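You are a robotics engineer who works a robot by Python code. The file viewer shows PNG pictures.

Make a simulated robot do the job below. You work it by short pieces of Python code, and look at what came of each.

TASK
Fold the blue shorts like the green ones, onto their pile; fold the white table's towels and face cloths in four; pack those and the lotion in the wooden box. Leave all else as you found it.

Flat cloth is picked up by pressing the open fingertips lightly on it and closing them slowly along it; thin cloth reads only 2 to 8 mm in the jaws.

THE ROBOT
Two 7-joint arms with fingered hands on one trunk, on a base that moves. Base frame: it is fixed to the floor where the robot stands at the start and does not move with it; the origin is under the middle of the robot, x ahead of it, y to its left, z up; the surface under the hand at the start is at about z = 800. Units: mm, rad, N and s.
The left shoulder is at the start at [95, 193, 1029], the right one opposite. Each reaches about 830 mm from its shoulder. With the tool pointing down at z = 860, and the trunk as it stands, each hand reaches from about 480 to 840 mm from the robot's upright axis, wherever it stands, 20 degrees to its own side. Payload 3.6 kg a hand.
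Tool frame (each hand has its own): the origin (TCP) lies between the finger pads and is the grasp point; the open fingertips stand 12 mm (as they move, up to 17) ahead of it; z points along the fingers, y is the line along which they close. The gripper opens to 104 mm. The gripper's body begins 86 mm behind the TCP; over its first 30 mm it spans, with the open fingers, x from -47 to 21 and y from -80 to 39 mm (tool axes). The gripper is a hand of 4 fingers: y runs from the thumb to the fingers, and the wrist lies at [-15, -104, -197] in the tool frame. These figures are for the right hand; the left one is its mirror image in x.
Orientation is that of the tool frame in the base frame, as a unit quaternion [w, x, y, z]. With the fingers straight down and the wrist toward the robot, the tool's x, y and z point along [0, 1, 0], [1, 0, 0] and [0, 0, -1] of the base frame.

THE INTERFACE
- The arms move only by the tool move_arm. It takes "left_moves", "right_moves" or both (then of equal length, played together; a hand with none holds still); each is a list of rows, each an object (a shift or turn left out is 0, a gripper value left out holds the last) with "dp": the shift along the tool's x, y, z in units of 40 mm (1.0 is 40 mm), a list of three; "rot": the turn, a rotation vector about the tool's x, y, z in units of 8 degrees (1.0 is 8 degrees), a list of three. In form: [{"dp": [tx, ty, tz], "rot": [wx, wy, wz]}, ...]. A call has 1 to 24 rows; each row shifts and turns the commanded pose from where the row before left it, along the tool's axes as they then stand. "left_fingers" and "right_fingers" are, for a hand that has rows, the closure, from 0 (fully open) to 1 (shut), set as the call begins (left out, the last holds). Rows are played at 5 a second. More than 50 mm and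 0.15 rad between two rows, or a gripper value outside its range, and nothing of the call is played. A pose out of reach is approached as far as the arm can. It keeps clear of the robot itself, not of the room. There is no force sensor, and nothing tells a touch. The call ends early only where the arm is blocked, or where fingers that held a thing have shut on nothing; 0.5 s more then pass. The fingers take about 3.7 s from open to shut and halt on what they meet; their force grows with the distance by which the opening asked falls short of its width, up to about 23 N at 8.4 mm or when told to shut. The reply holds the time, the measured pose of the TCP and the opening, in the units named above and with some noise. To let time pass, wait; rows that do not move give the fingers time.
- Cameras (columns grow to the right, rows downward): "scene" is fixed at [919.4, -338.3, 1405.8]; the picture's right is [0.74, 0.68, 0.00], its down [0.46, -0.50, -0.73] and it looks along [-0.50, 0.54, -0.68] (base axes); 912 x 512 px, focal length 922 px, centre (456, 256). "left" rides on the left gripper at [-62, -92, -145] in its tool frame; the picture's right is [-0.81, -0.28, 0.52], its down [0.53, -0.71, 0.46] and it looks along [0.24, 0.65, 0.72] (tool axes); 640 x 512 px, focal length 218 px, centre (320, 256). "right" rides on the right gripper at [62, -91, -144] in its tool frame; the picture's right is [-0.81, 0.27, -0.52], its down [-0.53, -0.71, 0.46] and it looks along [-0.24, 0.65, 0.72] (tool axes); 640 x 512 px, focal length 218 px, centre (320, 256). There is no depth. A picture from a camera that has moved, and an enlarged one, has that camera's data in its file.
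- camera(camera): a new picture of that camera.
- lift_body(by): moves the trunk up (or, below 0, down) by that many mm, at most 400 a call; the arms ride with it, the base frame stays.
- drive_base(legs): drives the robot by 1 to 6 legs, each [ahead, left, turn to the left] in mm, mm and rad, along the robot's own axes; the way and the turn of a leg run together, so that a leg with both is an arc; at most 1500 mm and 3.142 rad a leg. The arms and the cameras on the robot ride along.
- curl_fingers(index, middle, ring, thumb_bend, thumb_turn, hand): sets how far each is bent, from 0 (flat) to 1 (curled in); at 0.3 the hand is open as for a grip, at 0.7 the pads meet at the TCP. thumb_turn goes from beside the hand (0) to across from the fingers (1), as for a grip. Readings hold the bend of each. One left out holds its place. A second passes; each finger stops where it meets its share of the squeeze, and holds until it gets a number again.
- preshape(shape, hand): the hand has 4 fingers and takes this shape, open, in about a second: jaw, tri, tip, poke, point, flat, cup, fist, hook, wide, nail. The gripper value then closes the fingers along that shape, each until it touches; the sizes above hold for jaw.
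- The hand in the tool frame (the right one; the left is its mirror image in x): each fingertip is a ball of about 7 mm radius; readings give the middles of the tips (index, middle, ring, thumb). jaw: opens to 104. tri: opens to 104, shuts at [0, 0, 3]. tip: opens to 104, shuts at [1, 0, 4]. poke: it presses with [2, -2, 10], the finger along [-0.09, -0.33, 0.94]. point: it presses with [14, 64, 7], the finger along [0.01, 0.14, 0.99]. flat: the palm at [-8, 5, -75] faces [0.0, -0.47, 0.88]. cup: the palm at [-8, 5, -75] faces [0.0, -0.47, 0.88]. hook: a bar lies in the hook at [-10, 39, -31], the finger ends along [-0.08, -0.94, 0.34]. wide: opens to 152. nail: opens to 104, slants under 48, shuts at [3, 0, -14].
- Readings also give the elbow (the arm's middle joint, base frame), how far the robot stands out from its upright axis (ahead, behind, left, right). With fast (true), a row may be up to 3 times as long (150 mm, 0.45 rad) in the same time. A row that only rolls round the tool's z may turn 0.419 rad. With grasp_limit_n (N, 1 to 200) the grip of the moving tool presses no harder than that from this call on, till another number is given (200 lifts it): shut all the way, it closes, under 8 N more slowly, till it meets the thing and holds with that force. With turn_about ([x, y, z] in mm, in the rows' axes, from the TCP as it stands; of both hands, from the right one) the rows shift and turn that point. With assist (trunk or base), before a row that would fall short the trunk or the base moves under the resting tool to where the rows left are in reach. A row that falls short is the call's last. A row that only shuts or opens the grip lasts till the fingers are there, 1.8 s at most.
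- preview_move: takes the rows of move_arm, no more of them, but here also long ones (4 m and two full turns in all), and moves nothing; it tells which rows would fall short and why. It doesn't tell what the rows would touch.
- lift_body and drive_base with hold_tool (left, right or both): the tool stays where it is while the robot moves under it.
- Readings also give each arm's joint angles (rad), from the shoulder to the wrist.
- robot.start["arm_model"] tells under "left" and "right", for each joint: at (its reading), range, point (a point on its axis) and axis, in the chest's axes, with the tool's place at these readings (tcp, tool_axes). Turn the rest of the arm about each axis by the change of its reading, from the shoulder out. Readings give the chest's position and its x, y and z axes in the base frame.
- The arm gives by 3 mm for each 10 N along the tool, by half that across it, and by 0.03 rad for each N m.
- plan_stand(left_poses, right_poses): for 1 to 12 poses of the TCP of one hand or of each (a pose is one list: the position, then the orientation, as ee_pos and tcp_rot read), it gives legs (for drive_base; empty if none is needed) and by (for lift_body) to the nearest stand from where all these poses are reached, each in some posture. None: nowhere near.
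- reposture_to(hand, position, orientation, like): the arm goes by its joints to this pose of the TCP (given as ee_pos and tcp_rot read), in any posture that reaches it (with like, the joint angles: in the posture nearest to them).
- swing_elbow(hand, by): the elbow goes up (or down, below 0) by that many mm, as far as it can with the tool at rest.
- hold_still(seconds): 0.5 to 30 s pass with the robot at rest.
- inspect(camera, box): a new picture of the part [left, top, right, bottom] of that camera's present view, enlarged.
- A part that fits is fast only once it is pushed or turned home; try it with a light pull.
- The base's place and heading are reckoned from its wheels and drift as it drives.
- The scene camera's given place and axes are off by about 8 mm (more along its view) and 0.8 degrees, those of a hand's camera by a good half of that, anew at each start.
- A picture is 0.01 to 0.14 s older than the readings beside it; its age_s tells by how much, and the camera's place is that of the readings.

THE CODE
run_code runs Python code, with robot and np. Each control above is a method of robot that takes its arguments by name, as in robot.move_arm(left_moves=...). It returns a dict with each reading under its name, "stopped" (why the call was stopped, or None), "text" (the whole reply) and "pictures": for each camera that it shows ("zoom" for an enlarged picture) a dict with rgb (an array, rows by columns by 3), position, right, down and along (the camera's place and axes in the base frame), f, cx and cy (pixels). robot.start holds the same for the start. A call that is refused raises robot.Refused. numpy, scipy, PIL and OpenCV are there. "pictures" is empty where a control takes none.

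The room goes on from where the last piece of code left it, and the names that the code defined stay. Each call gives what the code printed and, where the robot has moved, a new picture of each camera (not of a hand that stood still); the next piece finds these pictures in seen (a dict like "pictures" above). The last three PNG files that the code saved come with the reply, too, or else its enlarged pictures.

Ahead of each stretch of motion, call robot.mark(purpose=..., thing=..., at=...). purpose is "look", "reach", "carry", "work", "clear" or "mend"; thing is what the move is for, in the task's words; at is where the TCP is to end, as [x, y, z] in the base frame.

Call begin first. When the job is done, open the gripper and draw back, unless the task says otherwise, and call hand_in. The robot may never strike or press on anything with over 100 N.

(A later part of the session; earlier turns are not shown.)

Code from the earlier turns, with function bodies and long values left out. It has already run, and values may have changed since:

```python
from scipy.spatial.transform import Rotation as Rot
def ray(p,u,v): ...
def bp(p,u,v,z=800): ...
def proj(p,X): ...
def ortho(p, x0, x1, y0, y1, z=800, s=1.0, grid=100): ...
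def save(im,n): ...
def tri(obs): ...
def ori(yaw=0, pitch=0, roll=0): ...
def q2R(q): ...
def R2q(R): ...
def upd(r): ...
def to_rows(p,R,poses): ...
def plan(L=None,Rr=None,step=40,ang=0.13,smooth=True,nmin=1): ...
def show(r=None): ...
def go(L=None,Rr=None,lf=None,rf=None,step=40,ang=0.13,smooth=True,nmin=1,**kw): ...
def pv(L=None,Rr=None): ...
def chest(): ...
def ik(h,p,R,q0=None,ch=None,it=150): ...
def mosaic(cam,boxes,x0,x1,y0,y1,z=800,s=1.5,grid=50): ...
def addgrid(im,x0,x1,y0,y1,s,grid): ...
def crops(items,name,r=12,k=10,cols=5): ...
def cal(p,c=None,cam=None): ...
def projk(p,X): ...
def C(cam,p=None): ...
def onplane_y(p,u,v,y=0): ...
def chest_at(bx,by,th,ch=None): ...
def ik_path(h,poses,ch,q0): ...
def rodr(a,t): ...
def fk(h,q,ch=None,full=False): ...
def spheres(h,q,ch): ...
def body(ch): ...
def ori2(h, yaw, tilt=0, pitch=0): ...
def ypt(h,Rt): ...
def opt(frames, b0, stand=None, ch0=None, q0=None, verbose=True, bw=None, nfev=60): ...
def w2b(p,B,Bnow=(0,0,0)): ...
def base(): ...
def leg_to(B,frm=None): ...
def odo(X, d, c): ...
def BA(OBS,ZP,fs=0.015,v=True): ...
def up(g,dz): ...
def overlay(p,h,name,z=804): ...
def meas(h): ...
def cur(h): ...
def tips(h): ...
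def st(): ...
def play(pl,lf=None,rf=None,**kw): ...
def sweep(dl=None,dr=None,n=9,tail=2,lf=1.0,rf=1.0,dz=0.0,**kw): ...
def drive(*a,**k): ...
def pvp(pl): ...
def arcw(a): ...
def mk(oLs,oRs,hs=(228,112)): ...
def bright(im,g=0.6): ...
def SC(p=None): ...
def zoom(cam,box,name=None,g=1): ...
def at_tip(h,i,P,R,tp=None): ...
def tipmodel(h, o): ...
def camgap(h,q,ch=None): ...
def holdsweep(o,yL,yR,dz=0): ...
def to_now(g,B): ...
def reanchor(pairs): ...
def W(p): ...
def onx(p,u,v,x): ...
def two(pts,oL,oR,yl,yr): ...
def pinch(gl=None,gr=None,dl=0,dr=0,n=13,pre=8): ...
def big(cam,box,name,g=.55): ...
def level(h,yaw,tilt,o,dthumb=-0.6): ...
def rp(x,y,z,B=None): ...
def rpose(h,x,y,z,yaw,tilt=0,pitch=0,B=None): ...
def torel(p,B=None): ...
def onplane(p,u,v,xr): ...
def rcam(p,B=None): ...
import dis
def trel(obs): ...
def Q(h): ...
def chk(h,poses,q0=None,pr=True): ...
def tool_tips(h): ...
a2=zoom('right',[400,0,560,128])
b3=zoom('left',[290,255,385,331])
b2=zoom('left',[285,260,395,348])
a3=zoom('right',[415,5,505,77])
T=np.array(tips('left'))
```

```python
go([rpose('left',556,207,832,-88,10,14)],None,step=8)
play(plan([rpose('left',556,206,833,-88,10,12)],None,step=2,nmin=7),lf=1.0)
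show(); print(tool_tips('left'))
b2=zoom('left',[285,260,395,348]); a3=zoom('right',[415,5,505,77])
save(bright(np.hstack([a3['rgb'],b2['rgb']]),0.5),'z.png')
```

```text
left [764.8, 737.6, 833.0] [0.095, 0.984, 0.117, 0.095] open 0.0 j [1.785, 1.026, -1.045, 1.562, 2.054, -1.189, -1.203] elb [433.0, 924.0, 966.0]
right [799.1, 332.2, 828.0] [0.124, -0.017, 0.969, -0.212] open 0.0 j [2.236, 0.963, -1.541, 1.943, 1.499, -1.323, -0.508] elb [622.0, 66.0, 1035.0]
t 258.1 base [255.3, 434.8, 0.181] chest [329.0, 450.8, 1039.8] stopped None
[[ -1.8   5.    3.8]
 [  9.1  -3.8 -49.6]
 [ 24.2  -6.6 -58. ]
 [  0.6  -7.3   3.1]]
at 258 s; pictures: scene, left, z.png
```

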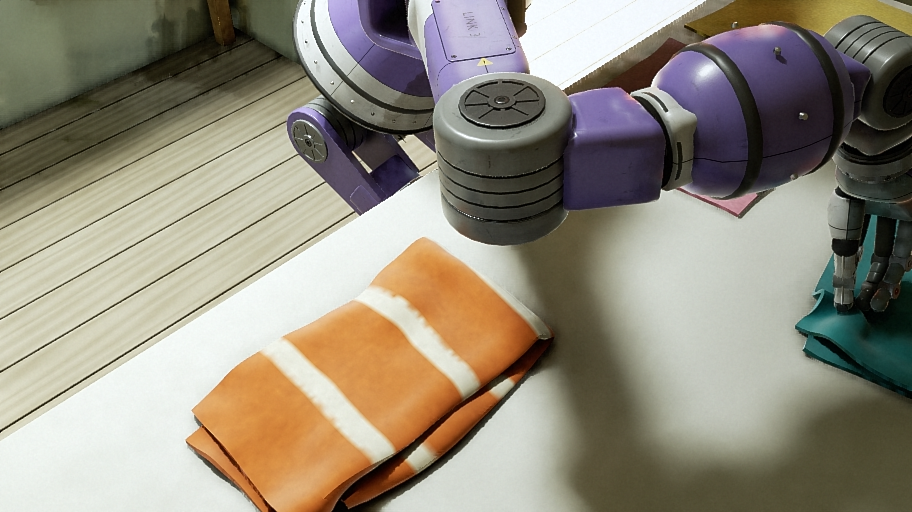

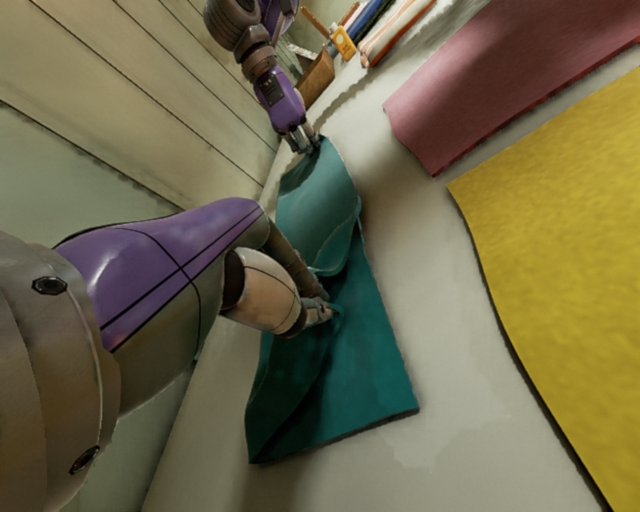

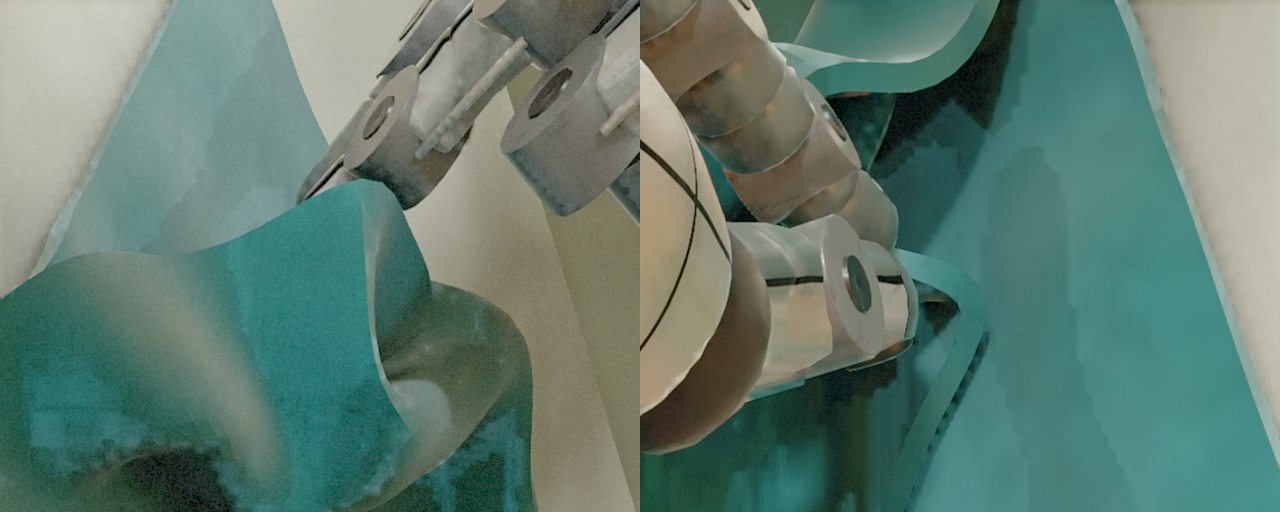

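```python
robot.mark(purpose='mend',thing='teal towel',at=list(map(float,rp(535,275,826))))
go([rpose('left',550,216,846,-90,10,5),rpose('left',543,240,850,-94,10,-10)],None,step=8,ang=0.1)
show(); print(tool_tips('left'))
b2=zoom('left',[255,230,445,382]); a3=zoom('right',[400,0,560,128])
save(bright(np.hstack([a3['rgb'],b2['rgb']]),0.5),'z.png')
```

```text
left [746.0, 768.1, 849.8] [-0.09, 0.991, 0.05, 0.083] open 0.0 j [1.981, 1.0, -1.152, 1.637, 1.798, -1.429, -1.098] elb [450.0, 922.0, 998.0]
right [799.1, 332.1, 827.8] [0.124, -0.017, 0.969, -0.212] open 0.0 j [2.234, 0.962, -1.543, 1.941, 1.496, -1.319, -0.508] elb [622.0, 66.0, 1036.0]
t 260.0 base [255.3, 434.8, 0.181] chest [328.7, 450.7, 1041.1] stopped None
[[ -1.8   4.3   3.7]
 [  8.8  -1.8 -59.1]
 [ 24.9  -4.6 -65.7]
 [  1.9  -5.1   3.3]]
at 260 s; pictures: scene, left, z.png
```

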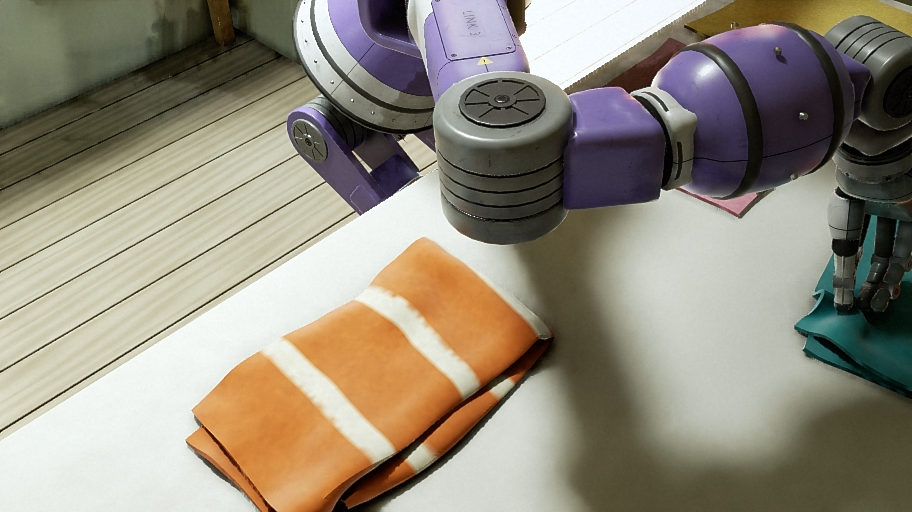

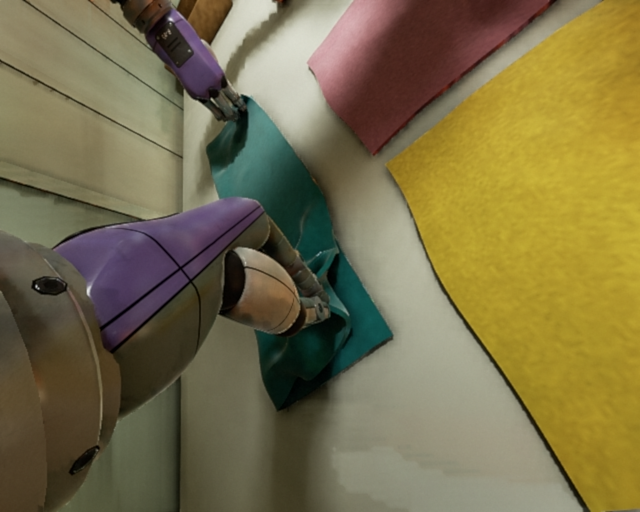

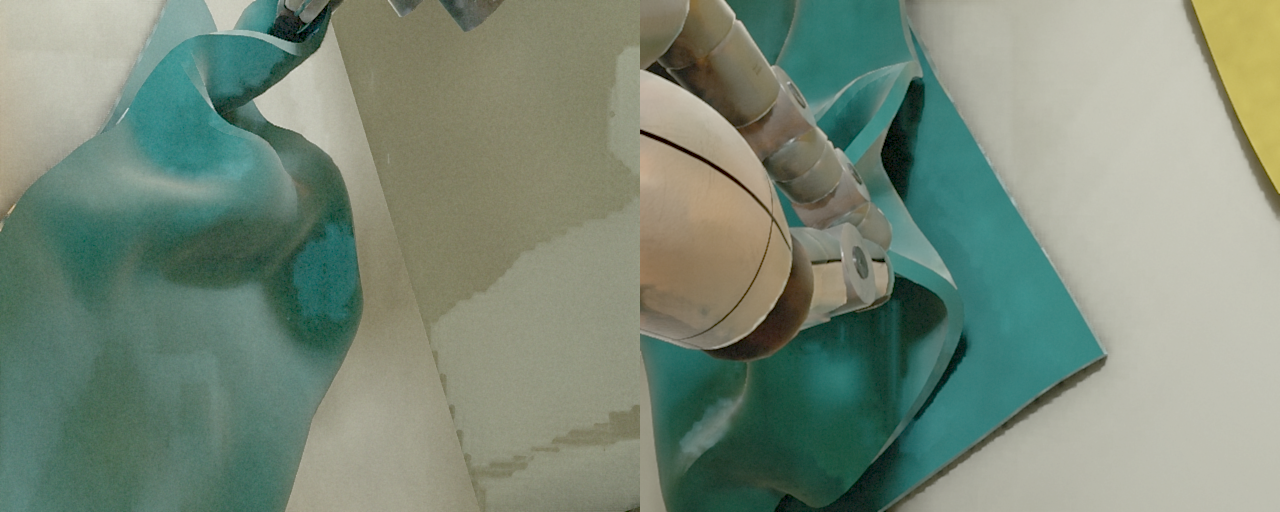

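```python
for yaw,tilt,pitch in [(-105,35,-35),(-115,35,-35),(-105,45,-30),(-110,25,-40)]:
    ps=[rpose('left',543-11*t,240+30*t,850-10*t,-94+(yaw+94)*t,10+(tilt-10)*t,-10+(pitch+10)*t) for t in np.linspace(0,1,6)]
    q,ep,ea,el=chk('left',ps,pr=False)[-1]; print(yaw,tilt,pitch,np.round(q,2),round(ep,1),round(ea,3),np.round(el),camgap('left',q), np.round(Rot.from_euler('z',-base()[2],degrees=True).apply(ps[-1][1].apply([0,0,1])),2), np.round(Rot.from_euler('z',-base()[2],degrees=True).apply(ps[-1][1].apply([0,-1,0])),2))
```

```text
-105 35 -35 [ 1.93  1.22 -1.21  2.09  1.37 -1.24 -1.34] 0.0 0.0 [ 386.  946. 1003.] (np.float64(76.0), np.float64(57.0)) [ 0.68  0.31 -0.67] [0.21 0.79 0.57]
-115 35 -35 [ 1.9   1.25 -1.18  2.05  1.48 -1.21 -1.59] 0.0 0.0 [ 377.  948. 1002.] (np.float64(80.0), np.float64(51.0)) [ 0.72  0.18 -0.67] [0.35 0.74 0.57]
-105 45 -30 [ 1.82  1.35 -1.16  2.12  1.45 -0.98 -1.51] 0.0 0.0 [ 345.  953. 1004.] (np.float64(88.0), np.float64(34.0)) [ 0.77  0.16 -0.61] [0.22 0.84 0.5 ]
-110 25 -40 [ 2.01  1.11 -1.26  2.02  1.36 -1.43 -1.3 ] 0.0 0.0 [ 421.  935. 1005.] (np.float64(63.0), np.float64(71.0)) [ 0.6   0.4  -0.69] [0.26 0.72 0.64]
at 260 s; pictures: none, as the robot has not moved
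```

```python
go([rpose('left',536,256,848,-101,19,-26),rpose('left',531,268,841,-108,27,-40)],None,step=6,ang=0.1)
show(); print(tool_tips('left'))
b2=zoom('left',[255,200,455,360]); a3=zoom('right',[400,0,560,128])
save(bright(np.hstack([a3['rgb'],b2['rgb']]),0.5),'z.png')
```

```text
left [729.3, 794.1, 841.3] [-0.317, 0.906, -0.145, 0.239] open 0.0 j [1.983, 1.11, -1.236, 2.046, 1.344, -1.431, -1.279] elb [419.0, 935.0, 1002.0]
right [799.1, 332.2, 828.0] [0.124, -0.017, 0.969, -0.212] open 0.0 j [2.234, 0.962, -1.543, 1.941, 1.497, -1.319, -0.508] elb [622.0, 66.0, 1036.0]
t 261.7 base [255.2, 434.8, 0.181] chest [328.7, 450.8, 1041.1] stopped None
[[ -1.8   4.3   3.7]
 [  8.8  -1.8 -59.1]
 [ 24.9  -4.6 -65.7]
 [  2.8  -4.    2. ]]
at 262 s; pictures: scene, left, z.png
```

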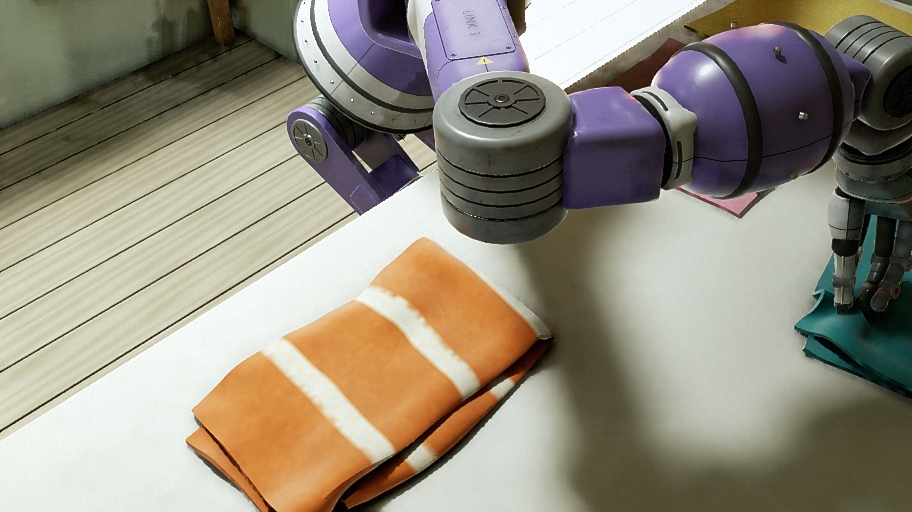

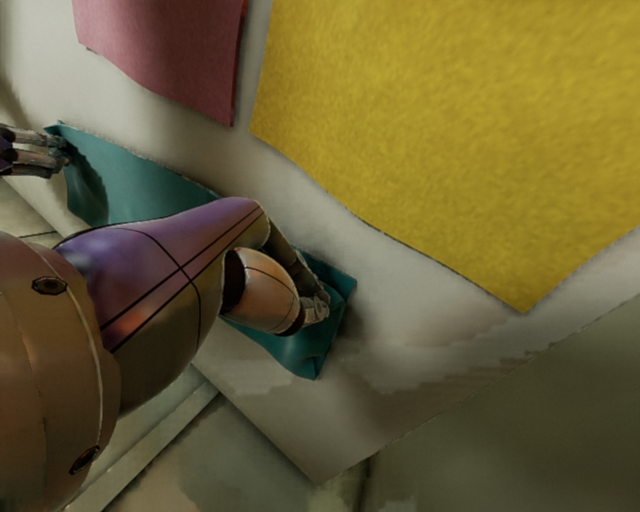

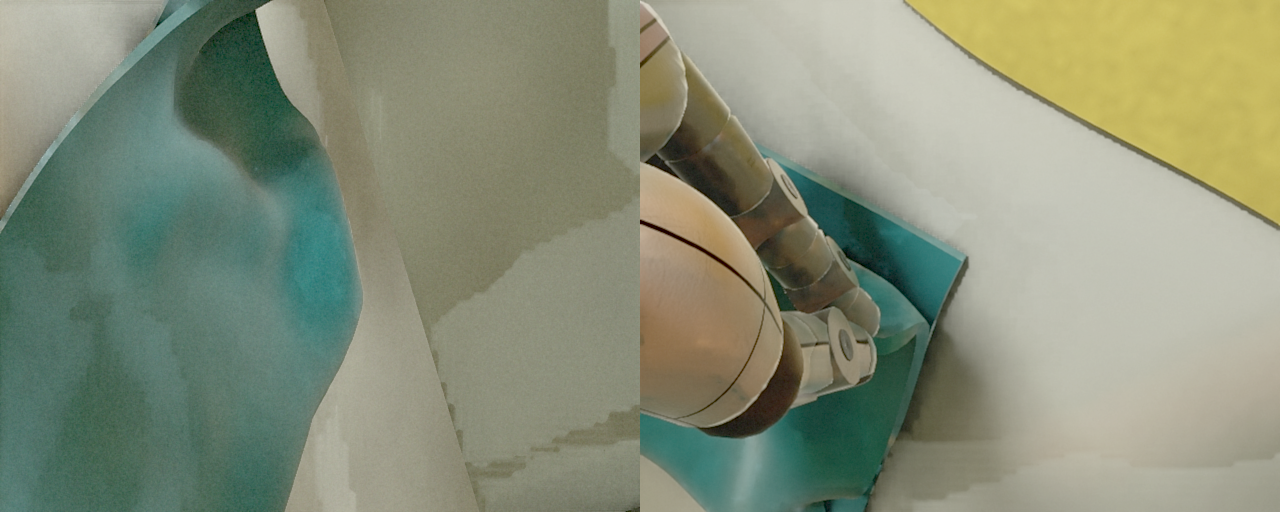

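```python
robot.mark(purpose='clear',thing='teal towel',at=list(map(float,rp(560,-90,930))))
L=[rpose('left',528,272,840,-108,27,-38),rpose('left',516,284,842,-106,27,-32)]
R_=[rpose('right',516,-198,828,78,15,-19),rpose('right',516,-202,829,78,15,-12)]
play(plan(L,R_,step=3,nmin=7),lf=0.72,rf=0.62)
L=[rpose('left',508,288,870,-100,22,-25),rpose('left',540,270,930,-85,15,-15),rpose('left',580,255,980,-75,12,-10)]
R_=[rpose('right',520,-200,856,79,14,-8),rpose('right',545,-160,910,84,12,0),rpose('right',575,-100,940,88,10,0)]
pl=plan(L,R_,step=25,ang=0.12); 
if pvp(pl): play(pl,rf=0.3)
show()
```

```text
8 rows; every row is in reach
left [779.5, 788.9, 979.9] [-0.109, 0.969, 0.208, 0.081] open 27.4 j [2.281, 0.894, -1.147, 1.442, 1.751, -1.588, -0.794] elb [479.0, 905.0, 1058.0]
right [839.1, 438.1, 939.2] [0.084, -0.074, 0.994, 0.005] open 72.2 j [2.297, 0.752, -1.365, 1.527, 1.958, -1.265, -0.81] elb [656.0, 120.0, 1058.0]
t 265.8 base [255.2, 434.8, 0.181] chest [328.5, 450.6, 1041.3] stopped None
at 266 s; pictures: scene, right, left
```

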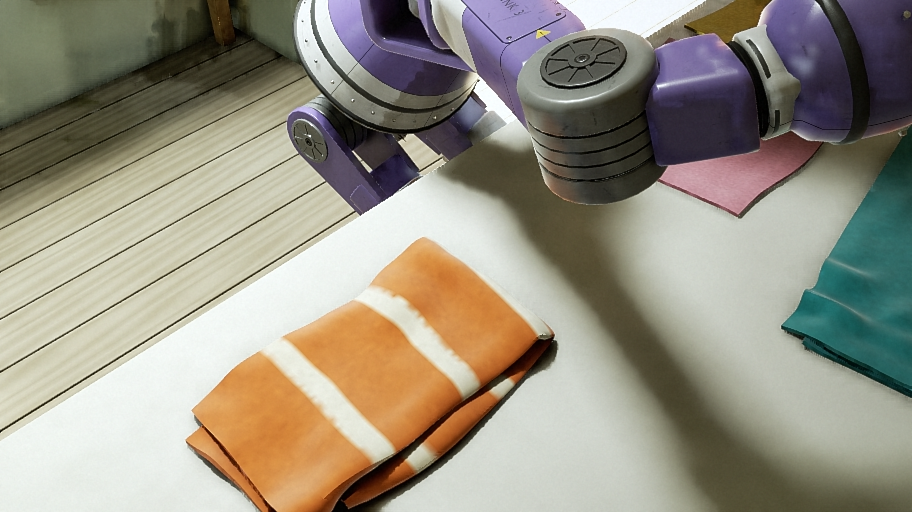

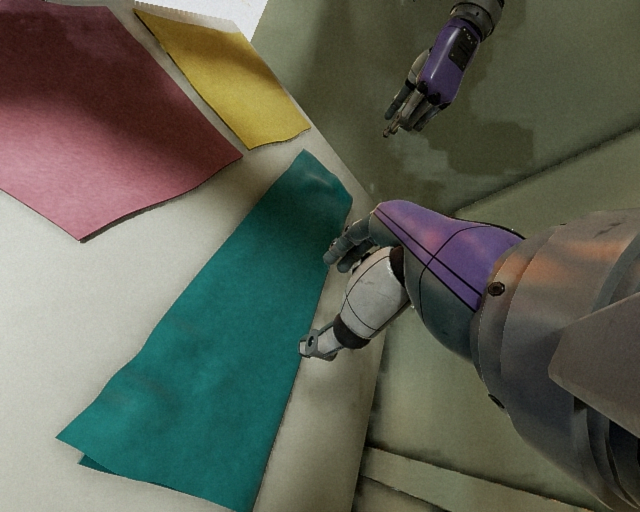

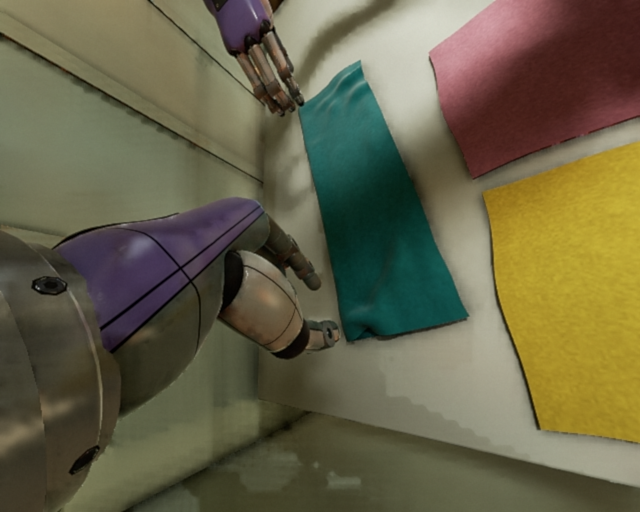

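```python
cl=C('left'); cr=C('right')
a=ortho(rcam(cl),420,740,-350,350,810,1.5,50); b=ortho(rcam(cr),420,740,-350,350,810,1.5,50)
save(bright(np.vstack([a,b]),0.6),'o.png')
b3=zoom('left',[325,270,485,398]); save(bright(b3['rgb'],0.55),'z.png')
for nm,c,pts in [('L',cl,[(468,316),(347,341),(361,60),(299,110),(420,200),(325,235)]),('R',cr,[(56,437),(79,461),(303,149),(352,200),(200,272),(290,395),(253,511)])]:
    for u,v in pts: print(nm,(u,v),np.round(torel(bp(c,u,v,810)),0))
```

```text
L (468, 316) [500. 284. 810.]
L (347, 341) [667. 278. 810.]
L (361, 60) [ 477. -231.  810.]
L (299, 110) [ 646. -266.  810.]
L (420, 200) [492. 120. 810.]
L (325, 235) [660.  91. 810.]
R (56, 437) [ 477. -238.  810.]
R (79, 461) [ 499. -247.  810.]
R (303, 149) [499. 276. 810.]
R (352, 200) [665. 271. 810.]
R (200, 272) [486. -87. 810.]
R (290, 395) [ 653. -163.  810.]
R (253, 511) [ 650. -259.  810.]
at 266 s; pictures: o.png, z.png
```

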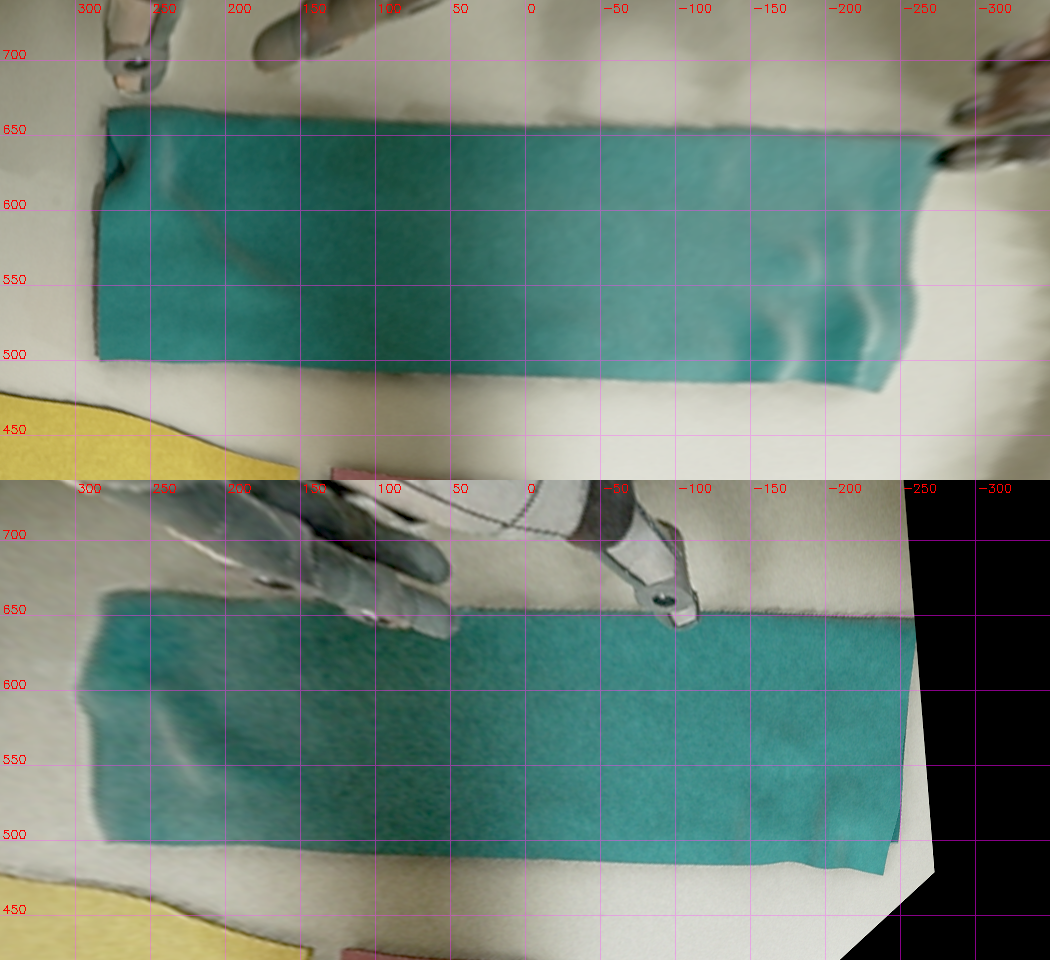

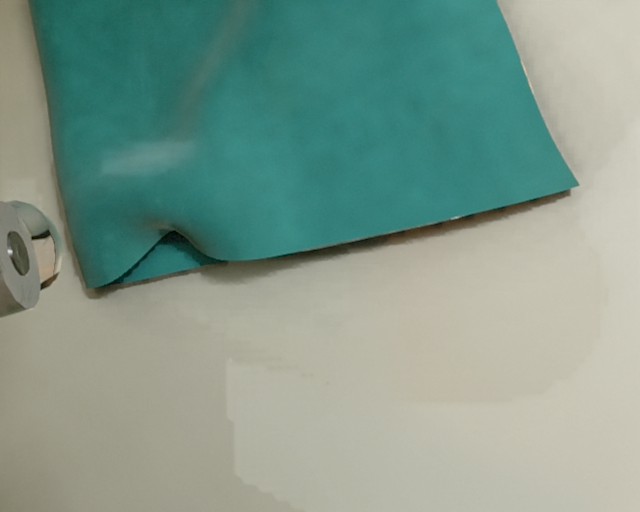

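```python
print(tipmodel('right',73)); 
for tl in (0,5,10): print(tl,level('right',88,tl,73))
dis.dis(pinch)
```

```text
[[  6.          43.19230769   3.35576923]
 [-10.5         44.           4.12115385]
 [-27.5         44.7          0.2       ]
 [  0.5        -44.           2.63269231]]
0 Rotation.from_matrix(array([[-0.99939083,  0.03488908,  0.00085267],
                            [ 0.0348995 ,  0.9990925 ,  0.02441729],
                            [ 0.        ,  0.02443218, -0.99970149]]))
5 Rotation.from_matrix(array([[-0.99552414,  0.03489184,  0.08783075],
                            [ 0.03659083,  0.99917164,  0.01780833],
                            [-0.08713663,  0.02094242, -0.99597622]]))
10 Rotation.from_matrix(array([[-0.9840492 ,  0.03488754,  0.17444208],
                            [ 0.03891211,  0.99904836,  0.01970332],
                            [-0.17358867,  0.02617695, -0.98447028]]))
   2            RESUME                   0

   3            LOAD_GLOBAL              1 (go + NULL)
                LOAD_FAST                0 (gl)
                TO_BOOL
                POP_JUMP_IF_FALSE       13 (to L1)
                LOAD_GLOBAL              3 (up + NULL)
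                LOAD_FAST_LOAD_FAST      5 (gl, pre)
                CALL                     2
                LOAD_FAST                0 (gl)
                BUILD_LIST               2
                JUMP_FORWARD             1 (to L2)
        L1:     LOAD_CONST               0 (None)
        L2:     LOAD_FAST                1 (gr)
                TO_BOOL
                POP_JUMP_IF_FALSE       13 (to L3)
                LOAD_GLOBAL              3 (up + NULL)
                LOAD_FAST_LOAD_FAST     21 (gr, pre)
                CALL                     2
                LOAD_FAST                1 (gr)
                BUILD_LIST               2
                JUMP_FORWARD             1 (to L4)
        L3:     LOAD_CONST               0 (None)
        L4:     LOAD_CONST               1 (14)
                LOAD_CONST               2 (('step',))
                CALL_KW                  3
                POP_TOP
                LOAD_GLOBAL              5 (st + NULL)
                CALL                     0
                POP_TOP

   4            LOAD_GLOBAL              6 (S)
                LOAD_CONST               3 ('stopped')
                BINARY_SUBSCR
                TO_BOOL
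                POP_JUMP_IF_FALSE        1 (to L5)
                RETURN_CONST             0 (None)

   5    L5:     BUILD_MAP                0
                STORE_FAST               6 (pl)

   6            LOAD_CONST               4 ('left')
                LOAD_FAST_LOAD_FAST      2 (gl, dl)
                BUILD_TUPLE              3
                LOAD_CONST               5 ('right')
                LOAD_FAST_LOAD_FAST     19 (gr, dr)
                BUILD_TUPLE              3
                BUILD_TUPLE              2
                GET_ITER
        L6:     FOR_ITER               161 (to L12)
                UNPACK_SEQUENCE          3
                STORE_FAST_STORE_FAST  120 (h, g)
                STORE_FAST               9 (d)

   7            LOAD_FAST                8 (g)
                POP_JUMP_IF_NOT_NONE     2 (to L7)
                JUMP_BACKWARD           11 (to L6)

   8    L7:     LOAD_FAST                8 (g)
                LOAD_CONST               6 (1)
                BINARY_SUBSCR
                LOAD_ATTR                9 (apply + NULL|self)
                BUILD_LIST               0
                LOAD_CONST               7 ((0, 1, 0))
                LIST_EXTEND              1
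                CALL                     1
                STORE_FAST              10 (y)
                LOAD_CONST               8 (0)
                LOAD_FAST               10 (y)
                LOAD_CONST               9 (2)
                STORE_SUBSCR
                LOAD_FAST               10 (y)
                LOAD_GLOBAL             10 (np)
                LOAD_ATTR               12 (linalg)
                LOAD_ATTR               15 (norm + NULL|self)
                LOAD_FAST               10 (y)
                CALL                     1
                BINARY_OP               24 (/=)
                STORE_FAST              10 (y)

   9            LOAD_GLOBAL             17 (range + NULL)
                LOAD_FAST                4 (n)
                LOAD_CONST               6 (1)
                BINARY_OP                0 (+)
                CALL                     1
                GET_ITER
                LOAD_FAST_AND_CLEAR     11 (i)
                SWAP                     2
        L8:     BUILD_LIST               0
                SWAP                     2
                GET_ITER
        L9:     FOR_ITER                61 (to L10)
                STORE_FAST              11 (i)
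                LOAD_GLOBAL             10 (np)
                LOAD_ATTR               19 (array + NULL|self)
                LOAD_FAST                8 (g)
                LOAD_CONST               8 (0)
                BINARY_SUBSCR
                LOAD_GLOBAL             20 (float)
                CALL                     2
                LOAD_FAST_LOAD_FAST    169 (y, d)
                BINARY_OP                5 (*)
                LOAD_GLOBAL             23 (min + NULL)
                LOAD_CONST               6 (1)
                LOAD_FAST               11 (i)
                LOAD_CONST               6 (1)
                BINARY_OP                0 (+)
                LOAD_FAST                4 (n)
                BINARY_OP               11 (/)
                CALL                     2
                BINARY_OP                5 (*)
                BINARY_OP                0 (+)
                LOAD_FAST                8 (g)
                LOAD_CONST               6 (1)
                BINARY_SUBSCR
                BUILD_TUPLE              2
                LIST_APPEND              2
                JUMP_BACKWARD           63 (to L9)
       L10:     END_FOR
                POP_TOP
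       L11:     SWAP                     2
                STORE_FAST              11 (i)
                LOAD_FAST_LOAD_FAST    103 (pl, h)
                STORE_SUBSCR
                JUMP_BACKWARD          163 (to L6)

   6   L12:     END_FOR
                POP_TOP

  10            LOAD_GLOBAL             25 (play + NULL)
                LOAD_FAST_LOAD_FAST     96 (pl, gl)
                TO_BOOL
                POP_JUMP_IF_FALSE        2 (to L13)
                LOAD_CONST              10 (1.0)
                JUMP_FORWARD             1 (to L14)
       L13:     LOAD_CONST               0 (None)
       L14:     LOAD_FAST                1 (gr)
                TO_BOOL
                POP_JUMP_IF_FALSE        2 (to L15)
                LOAD_CONST              10 (1.0)
                JUMP_FORWARD             1 (to L16)
       L15:     LOAD_CONST               0 (None)
       L16:     CALL                     3
                POP_TOP
                LOAD_GLOBAL              5 (st + NULL)
                CALL                     0
                POP_TOP
                LOAD_GLOBAL             27 (print + NULL)
                LOAD_GLOBAL              6 (S)
                LOAD_CONST              11 ('left_fingertips')
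                BINARY_SUBSCR
                LOAD_GLOBAL              6 (S)
                LOAD_CONST              12 ('right_fingertips')
                BINARY_SUBSCR
                CALL                     2
                POP_TOP
                RETURN_CONST             0 (None)

  --   L17:     SWAP                     2
                POP_TOP

   9            SWAP                     2
                STORE_FAST              11 (i)
                RERAISE                  0
ExceptionTable:
  L8 to L11 -> L17 [3]
at 266 s; pictures: none, as the robot has not moved
```

```python
Rg=level('right',88+base()[2],5,73)
tz=Rg.apply(tipmodel('right',73))[:,2]; print(tz)
P=rp(572,16,811.6-tz.min()); print(P)
g=(P,Rg)
robot.mark(purpose='reach',thing='teal towel',at=list(map(float,P)))
go(None,[(rp(574,-20,875),Rg),up(g,14)],step=28)
pinch(None,g,0,0,n=13,pre=5)
show(); print(tool_tips('right'))
b2=zoom('right',[240,240,400,368]); a3=zoom('left',[270,100,430,228])
save(bright(np.hstack([a3['rgb'],b2['rgb']]),0.5),'z.png')
```

```text
[-2.96053467 -2.26817014  3.1331882  -3.58713371]
[814.97569276 553.50625004 815.18713371]
left [779.4 789.2 979.5] d [0. 0. 0.] [-64.7  11.9 -10.3] open 27.4 j [2.285, 0.895, -1.145, 1.443, 1.751, -1.59, -0.792]
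   tips [[789.2, 770.8, 971.1], [781.1, 784.5, 1027.3], [792.2, 792.6, 1039.1], [771.1, 810.5, 980.6]]
right [815.2 553.6 816.9] d [0.2 0.1 1.7] [98.4  5.2  1.3] open 72.2 j [2.107, 0.499, -1.468, 1.473, 1.803, -1.018, -0.682]
   tips [[803.5, 596.0, 813.3], [820.2, 597.9, 815.5], [836.8, 600.5, 820.9], [821.0, 509.5, 812.6]]
t 267.9 base [255.3 434.8  10.4] stopped None
left [779.2 789.7 980. ] d [0. 0. 0.] [-64.7  11.9 -10.2] open 27.4 j [2.285, 0.894, -1.145, 1.442, 1.751, -1.592, -0.794]
   tips [[789.0, 771.3, 971.7], [780.9, 785.1, 1027.8], [792.0, 793.2, 1039.6], [770.9, 811.0, 981.0]]
right [815.8 553.7 818.1] d [0.8 0.2 2.9] [98.6  5.4  1.2] open 0.0 j [2.108, 0.499, -1.466, 1.471, 1.801, -1.019, -0.684]
   tips [[808.8, 556.6, 814.2], [825.8, 558.1, 814.4], [842.2, 557.9, 820.3], [818.1, 535.9, 814.8]]
t 274.2 base [255.2 434.8  10.4] stopped None
[[0.0, 22.0, 4.6], [9.4, -3.7, -47.0], [24.9, -8.3, -55.1], [0.9, -22.6, 3.3]] [[6.8, 3.8, 3.4], [-10.2, 2.8, 4.7], [-26.8, 0.3, 0.3], [0.6, -18.0, 2.9]]
left [779.2, 789.7, 980.0] [-0.109, 0.969, 0.208, 0.081] open 27.4 j [2.285, 0.894, -1.145, 1.442, 1.751, -1.592, -0.794] elb [479.0, 905.0, 1057.0]
right [815.8, 553.7, 818.1] [0.046, -0.074, 0.996, 0.014] open 0.0 j [2.108, 0.499, -1.466, 1.471, 1.801, -1.019, -0.684] elb [684.0, 195.0, 1002.0]
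t 274.2 base [255.2, 434.8, 0.181] chest [328.6, 450.7, 1039.8] stopped None
[[  6.8   3.8   3.4]
 [-10.2   2.8   4.7]
 [-26.8   0.3   0.3]
 [  0.6 -18.    2.9]]
at 274 s; pictures: scene, right, z.png
```

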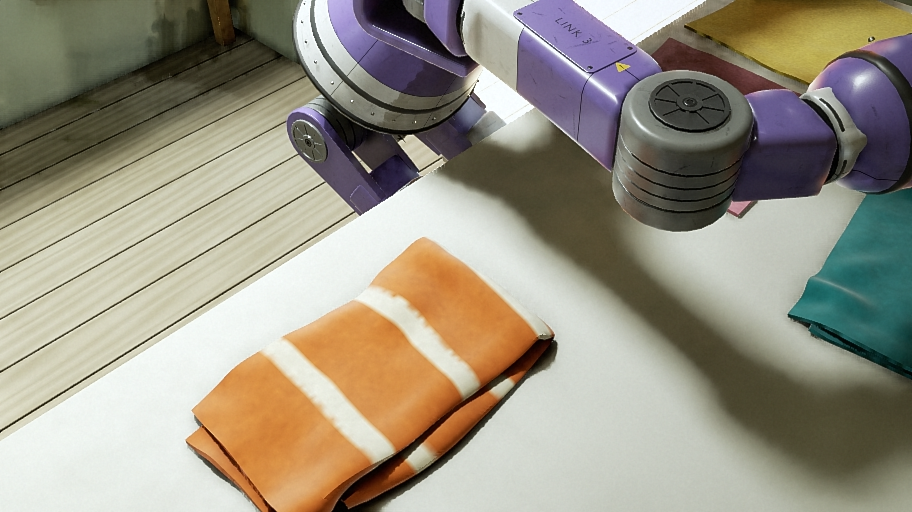

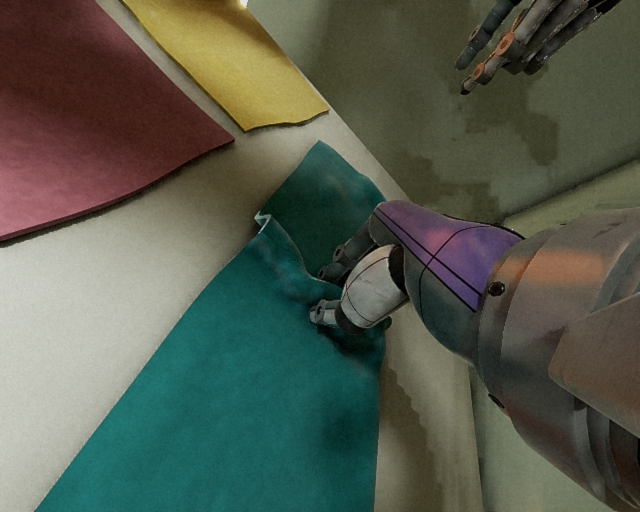

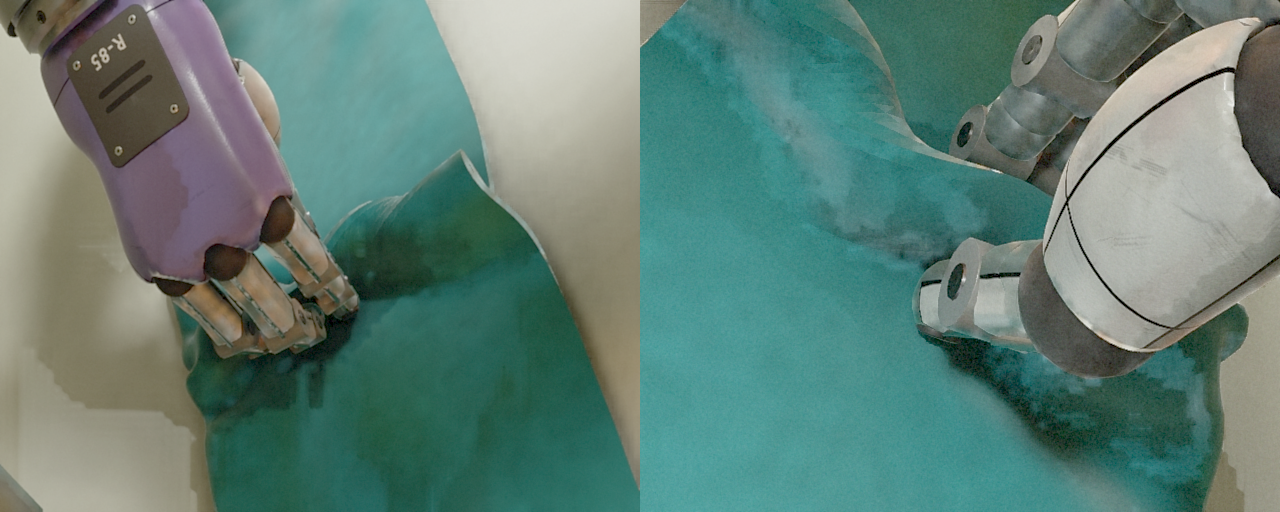

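```python
W=[(rp(572,14,900),Rg),(rp(572,5,1020),ori2('right',97,3,0)),(rp(570,-30,1085),ori2('right',94,0,0)),(rp(565,-120,1100),ori2('right',90,0,0))]
chk('right',W)
pl=plan(None,W,step=28)
robot.mark(purpose='work',thing='teal towel',at=list(map(float,W[-1][0])))
if pvp(pl): play(pl)
show()
```

```text
r [572.  14. 900.] [ 2.24  0.49 -1.41  1.45  1.89 -1.15 -0.64] 0.1 0.0 [ 685.  198. 1043.] 84.0
r [ 572.    5. 1020.] [ 2.45  0.4  -1.33  1.24  2.01 -1.4  -0.61] 0.0 0.0 [ 680.  222. 1106.] 74.0
r [ 570.  -30. 1085.] [ 2.56  0.39 -1.3   1.06  2.09 -1.56 -0.61] 0.0 0.0 [ 670.  223. 1139.] 66.0
r [ 565. -120. 1100.] [ 2.59  0.58 -1.29  1.1   2.1  -1.65 -0.64] 0.0 0.0 [ 656.  167. 1138.] 60.0
14 rows; every row is in reach
left [779.7, 789.9, 979.6] [-0.109, 0.969, 0.208, 0.081] open 27.4 j [2.281, 0.895, -1.145, 1.442, 1.749, -1.588, -0.796] elb [479.0, 905.0, 1057.0]
right [831.9, 418.0, 1099.3] [0.0, -0.001, 1.0, 0.001] open 0.0 j [2.583, 0.585, -1.292, 1.112, 2.105, -1.646, -0.642] elb [656.0, 164.0, 1138.0]
t 277.5 base [255.2, 434.8, 0.181] chest [328.9, 450.8, 1041.1] stopped None
at 278 s; pictures: scene, right
```

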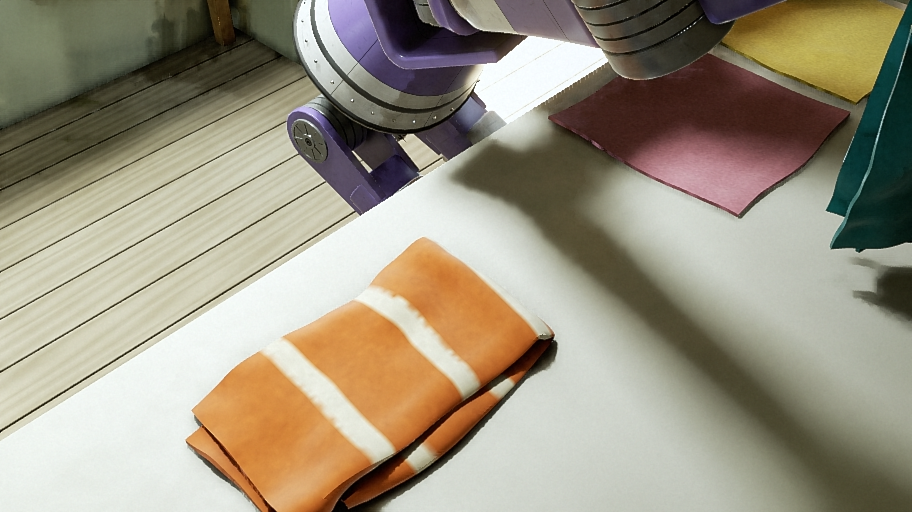

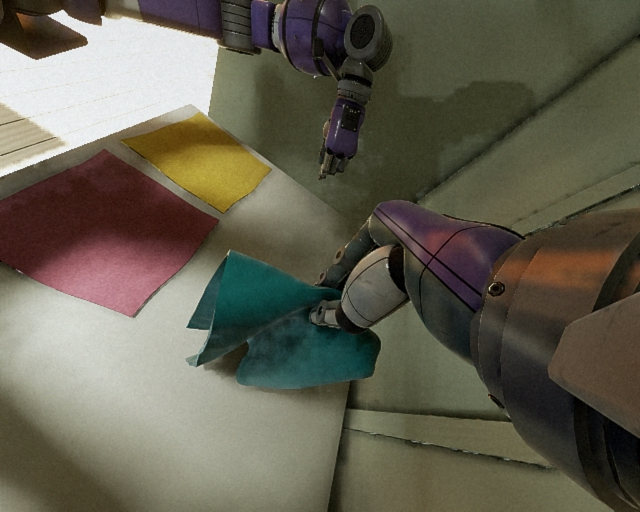

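```python
a3=zoom('left',[230,0,450,176]); b2=zoom('right',[170,230,400,414]); s_=zoom('scene',[700,60,912,330])
save(bright(np.hstack([a3['rgb'],b2['rgb']]),0.5),'z.png'); save(bright(s_['rgb'],0.6),'zs.png')
save(bright(robot.camera(camera='left')['pictures']['left']['rgb'],0.6),'l.png')
```

```text
at 282 s; pictures: z.png, zs.png, l.png
```

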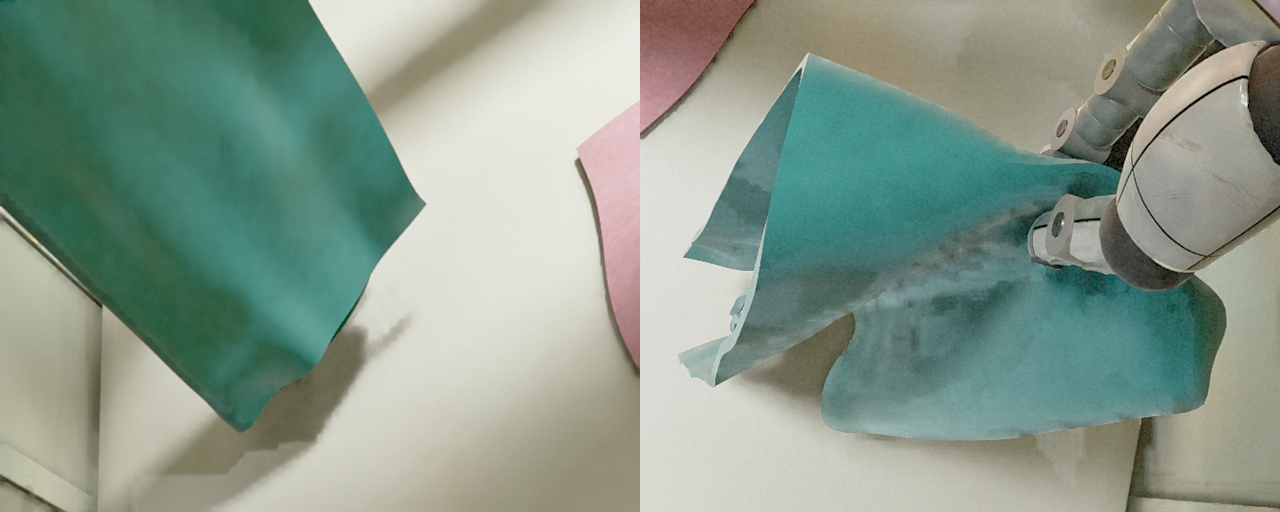

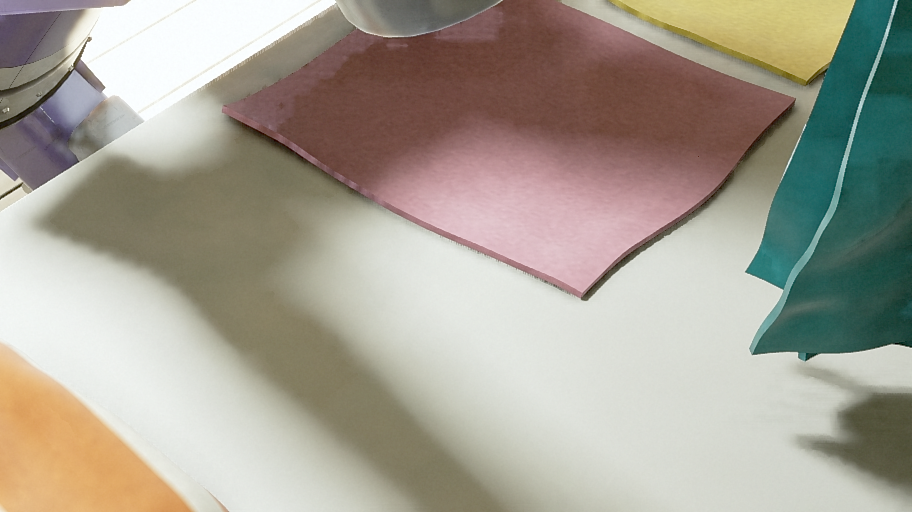

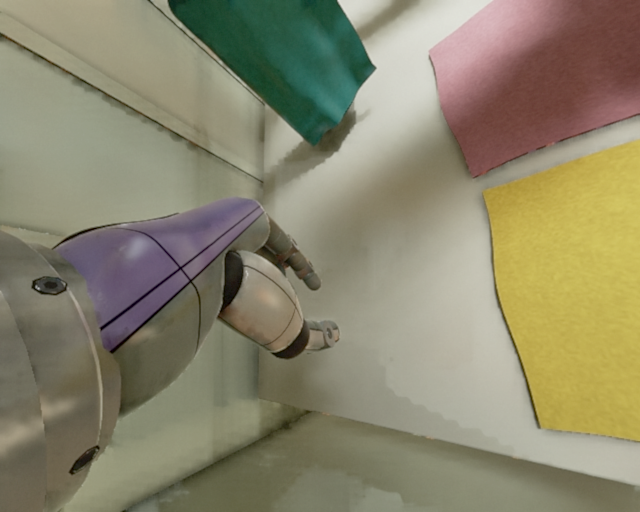

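```python
def wp(h,x,y,z,yaw,tilt=0,pitch=0): return (np.array([x,y,z],float),ori2(h,yaw,tilt,pitch))
W=[wp('right',825,250,1100,90),wp('right',820,135,1092,90),wp('right',820,128,1076,90),wp('right',820,165,1040,90,0,-5),wp('right',820,260,955,90,0,-16),wp('right',820,350,878,90,0,-28),wp('right',820,410,840,90,3,-36)]
chk('right',W)
pl=plan(None,W,step=26)
robot.mark(purpose='work',thing='teal towel',at=list(map(float,W[-1][0])))
if pvp(pl): play(pl)
show()
a3=zoom('left',[230,0,450,176]); b2=zoom('right',[170,230,460,462])
save(bright(np.hstack([a3['rgb'],b2['rgb']]),0.5),'z.png')
```

```text
r [ 527. -284. 1100.] [ 2.6   0.88 -1.26  1.07  2.13 -1.88 -0.87] 0.1 0.0 [ 618.   83. 1123.] 34.0
r [ 502. -397. 1092.] [ 2.87  0.96 -1.77  0.82  2.31 -1.97 -1.24] 0.0 0.0 [ 584.   58. 1148.] 10.0
r [ 500. -403. 1076.] [ 2.85  1.   -1.77  0.86  2.3  -1.94 -1.26] 0.0 0.0 [ 580.   50. 1139.] 12.0
r [ 507. -367. 1040.] [ 2.82  1.05 -1.79  1.14  2.26 -1.79 -1.14] 0.0 0.0 [ 574.   39. 1127.] 28.0
r [ 524. -274.  955.] [ 2.73  0.98 -1.88  1.5   2.13 -1.49 -0.88] 0.1 0.0 [ 597.   58. 1121.] 59.0
r [ 540. -185.  878.] [ 2.63  0.7  -1.97  1.56  1.99 -1.33 -0.63] 0.0 0.0 [ 647.  131. 1124.] 76.0
r [ 551. -126.  840.] [ 2.57  0.46 -2.02  1.49  1.9  -1.29 -0.49] 0.0 0.0 [ 673.  203. 1121.] 82.0
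26 rows; every row is in reach
left [779.6, 789.5, 979.7] [-0.11, 0.969, 0.208, 0.081] open 27.4 j [2.278, 0.895, -1.147, 1.443, 1.749, -1.585, -0.796] elb [478.0, 905.0, 1058.0]
right [821.3, 409.3, 840.1] [0.026, -0.006, 0.95, -0.31] open 0.0 j [2.449, 0.494, -1.841, 1.489, 1.763, -1.407, -0.459] elb [678.0, 194.0, 1093.0]
t 287.9 base [255.2, 434.7, 0.181] chest [328.4, 450.4, 1042.5] stopped None
at 288 s; pictures: scene, right, z.png
```

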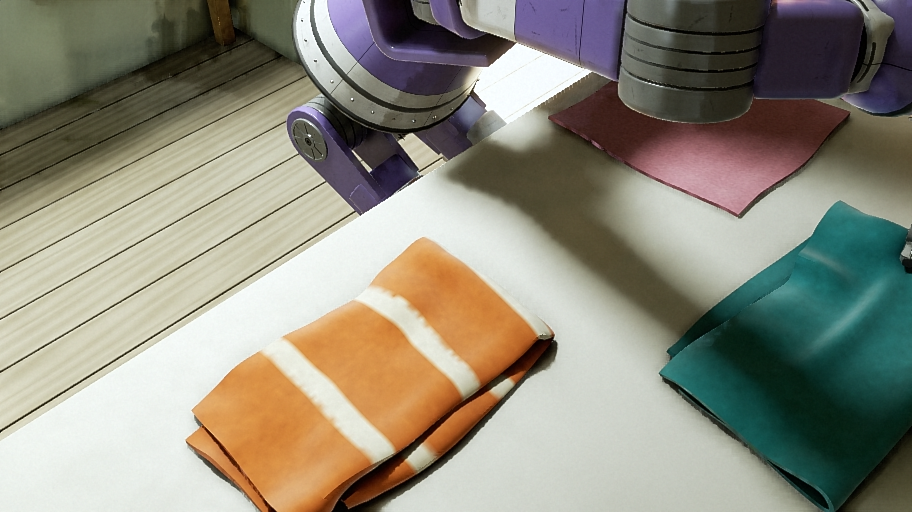

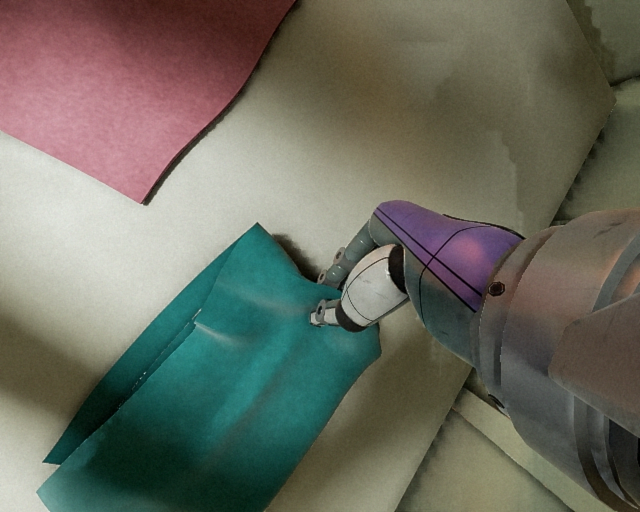

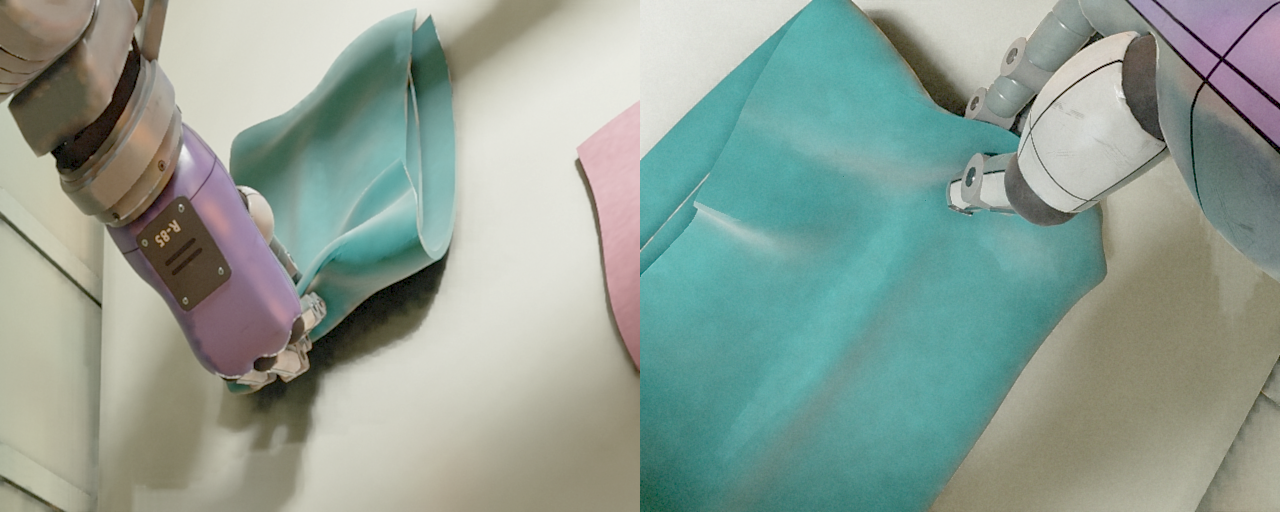

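```python
robot.mark(purpose='clear',thing='teal towel',at=[790.,480.,930.])
go(None,[wp('right',821,420,832,90,3,-40)],step=8)
play(plan(None,[wp('right',821,423,833,90,3,-40),wp('right',821,432,836,90,3,-38)],step=3,nmin=7),rf=0.6)
go(None,[wp('right',820,458,852,90,3,-32),wp('right',805,472,900,85,3,-20),wp('right',785,460,960,75,3,-5)],step=22)
show()
```

```text
left [779.5, 789.6, 979.8] [-0.109, 0.969, 0.208, 0.081] open 27.4 j [2.283, 0.894, -1.145, 1.442, 1.751, -1.59, -0.794] elb [479.0, 905.0, 1057.0]
right [784.2, 459.6, 959.7] [0.019, 0.128, 0.99, -0.047] open 42.8 j [2.564, 0.754, -1.607, 1.773, 1.878, -1.161, -0.11] elb [643.0, 118.0, 1114.0]
t 292.5 base [255.2, 434.8, 0.181] chest [328.8, 450.7, 1040.4] stopped None
at 292 s; pictures: scene, right
```

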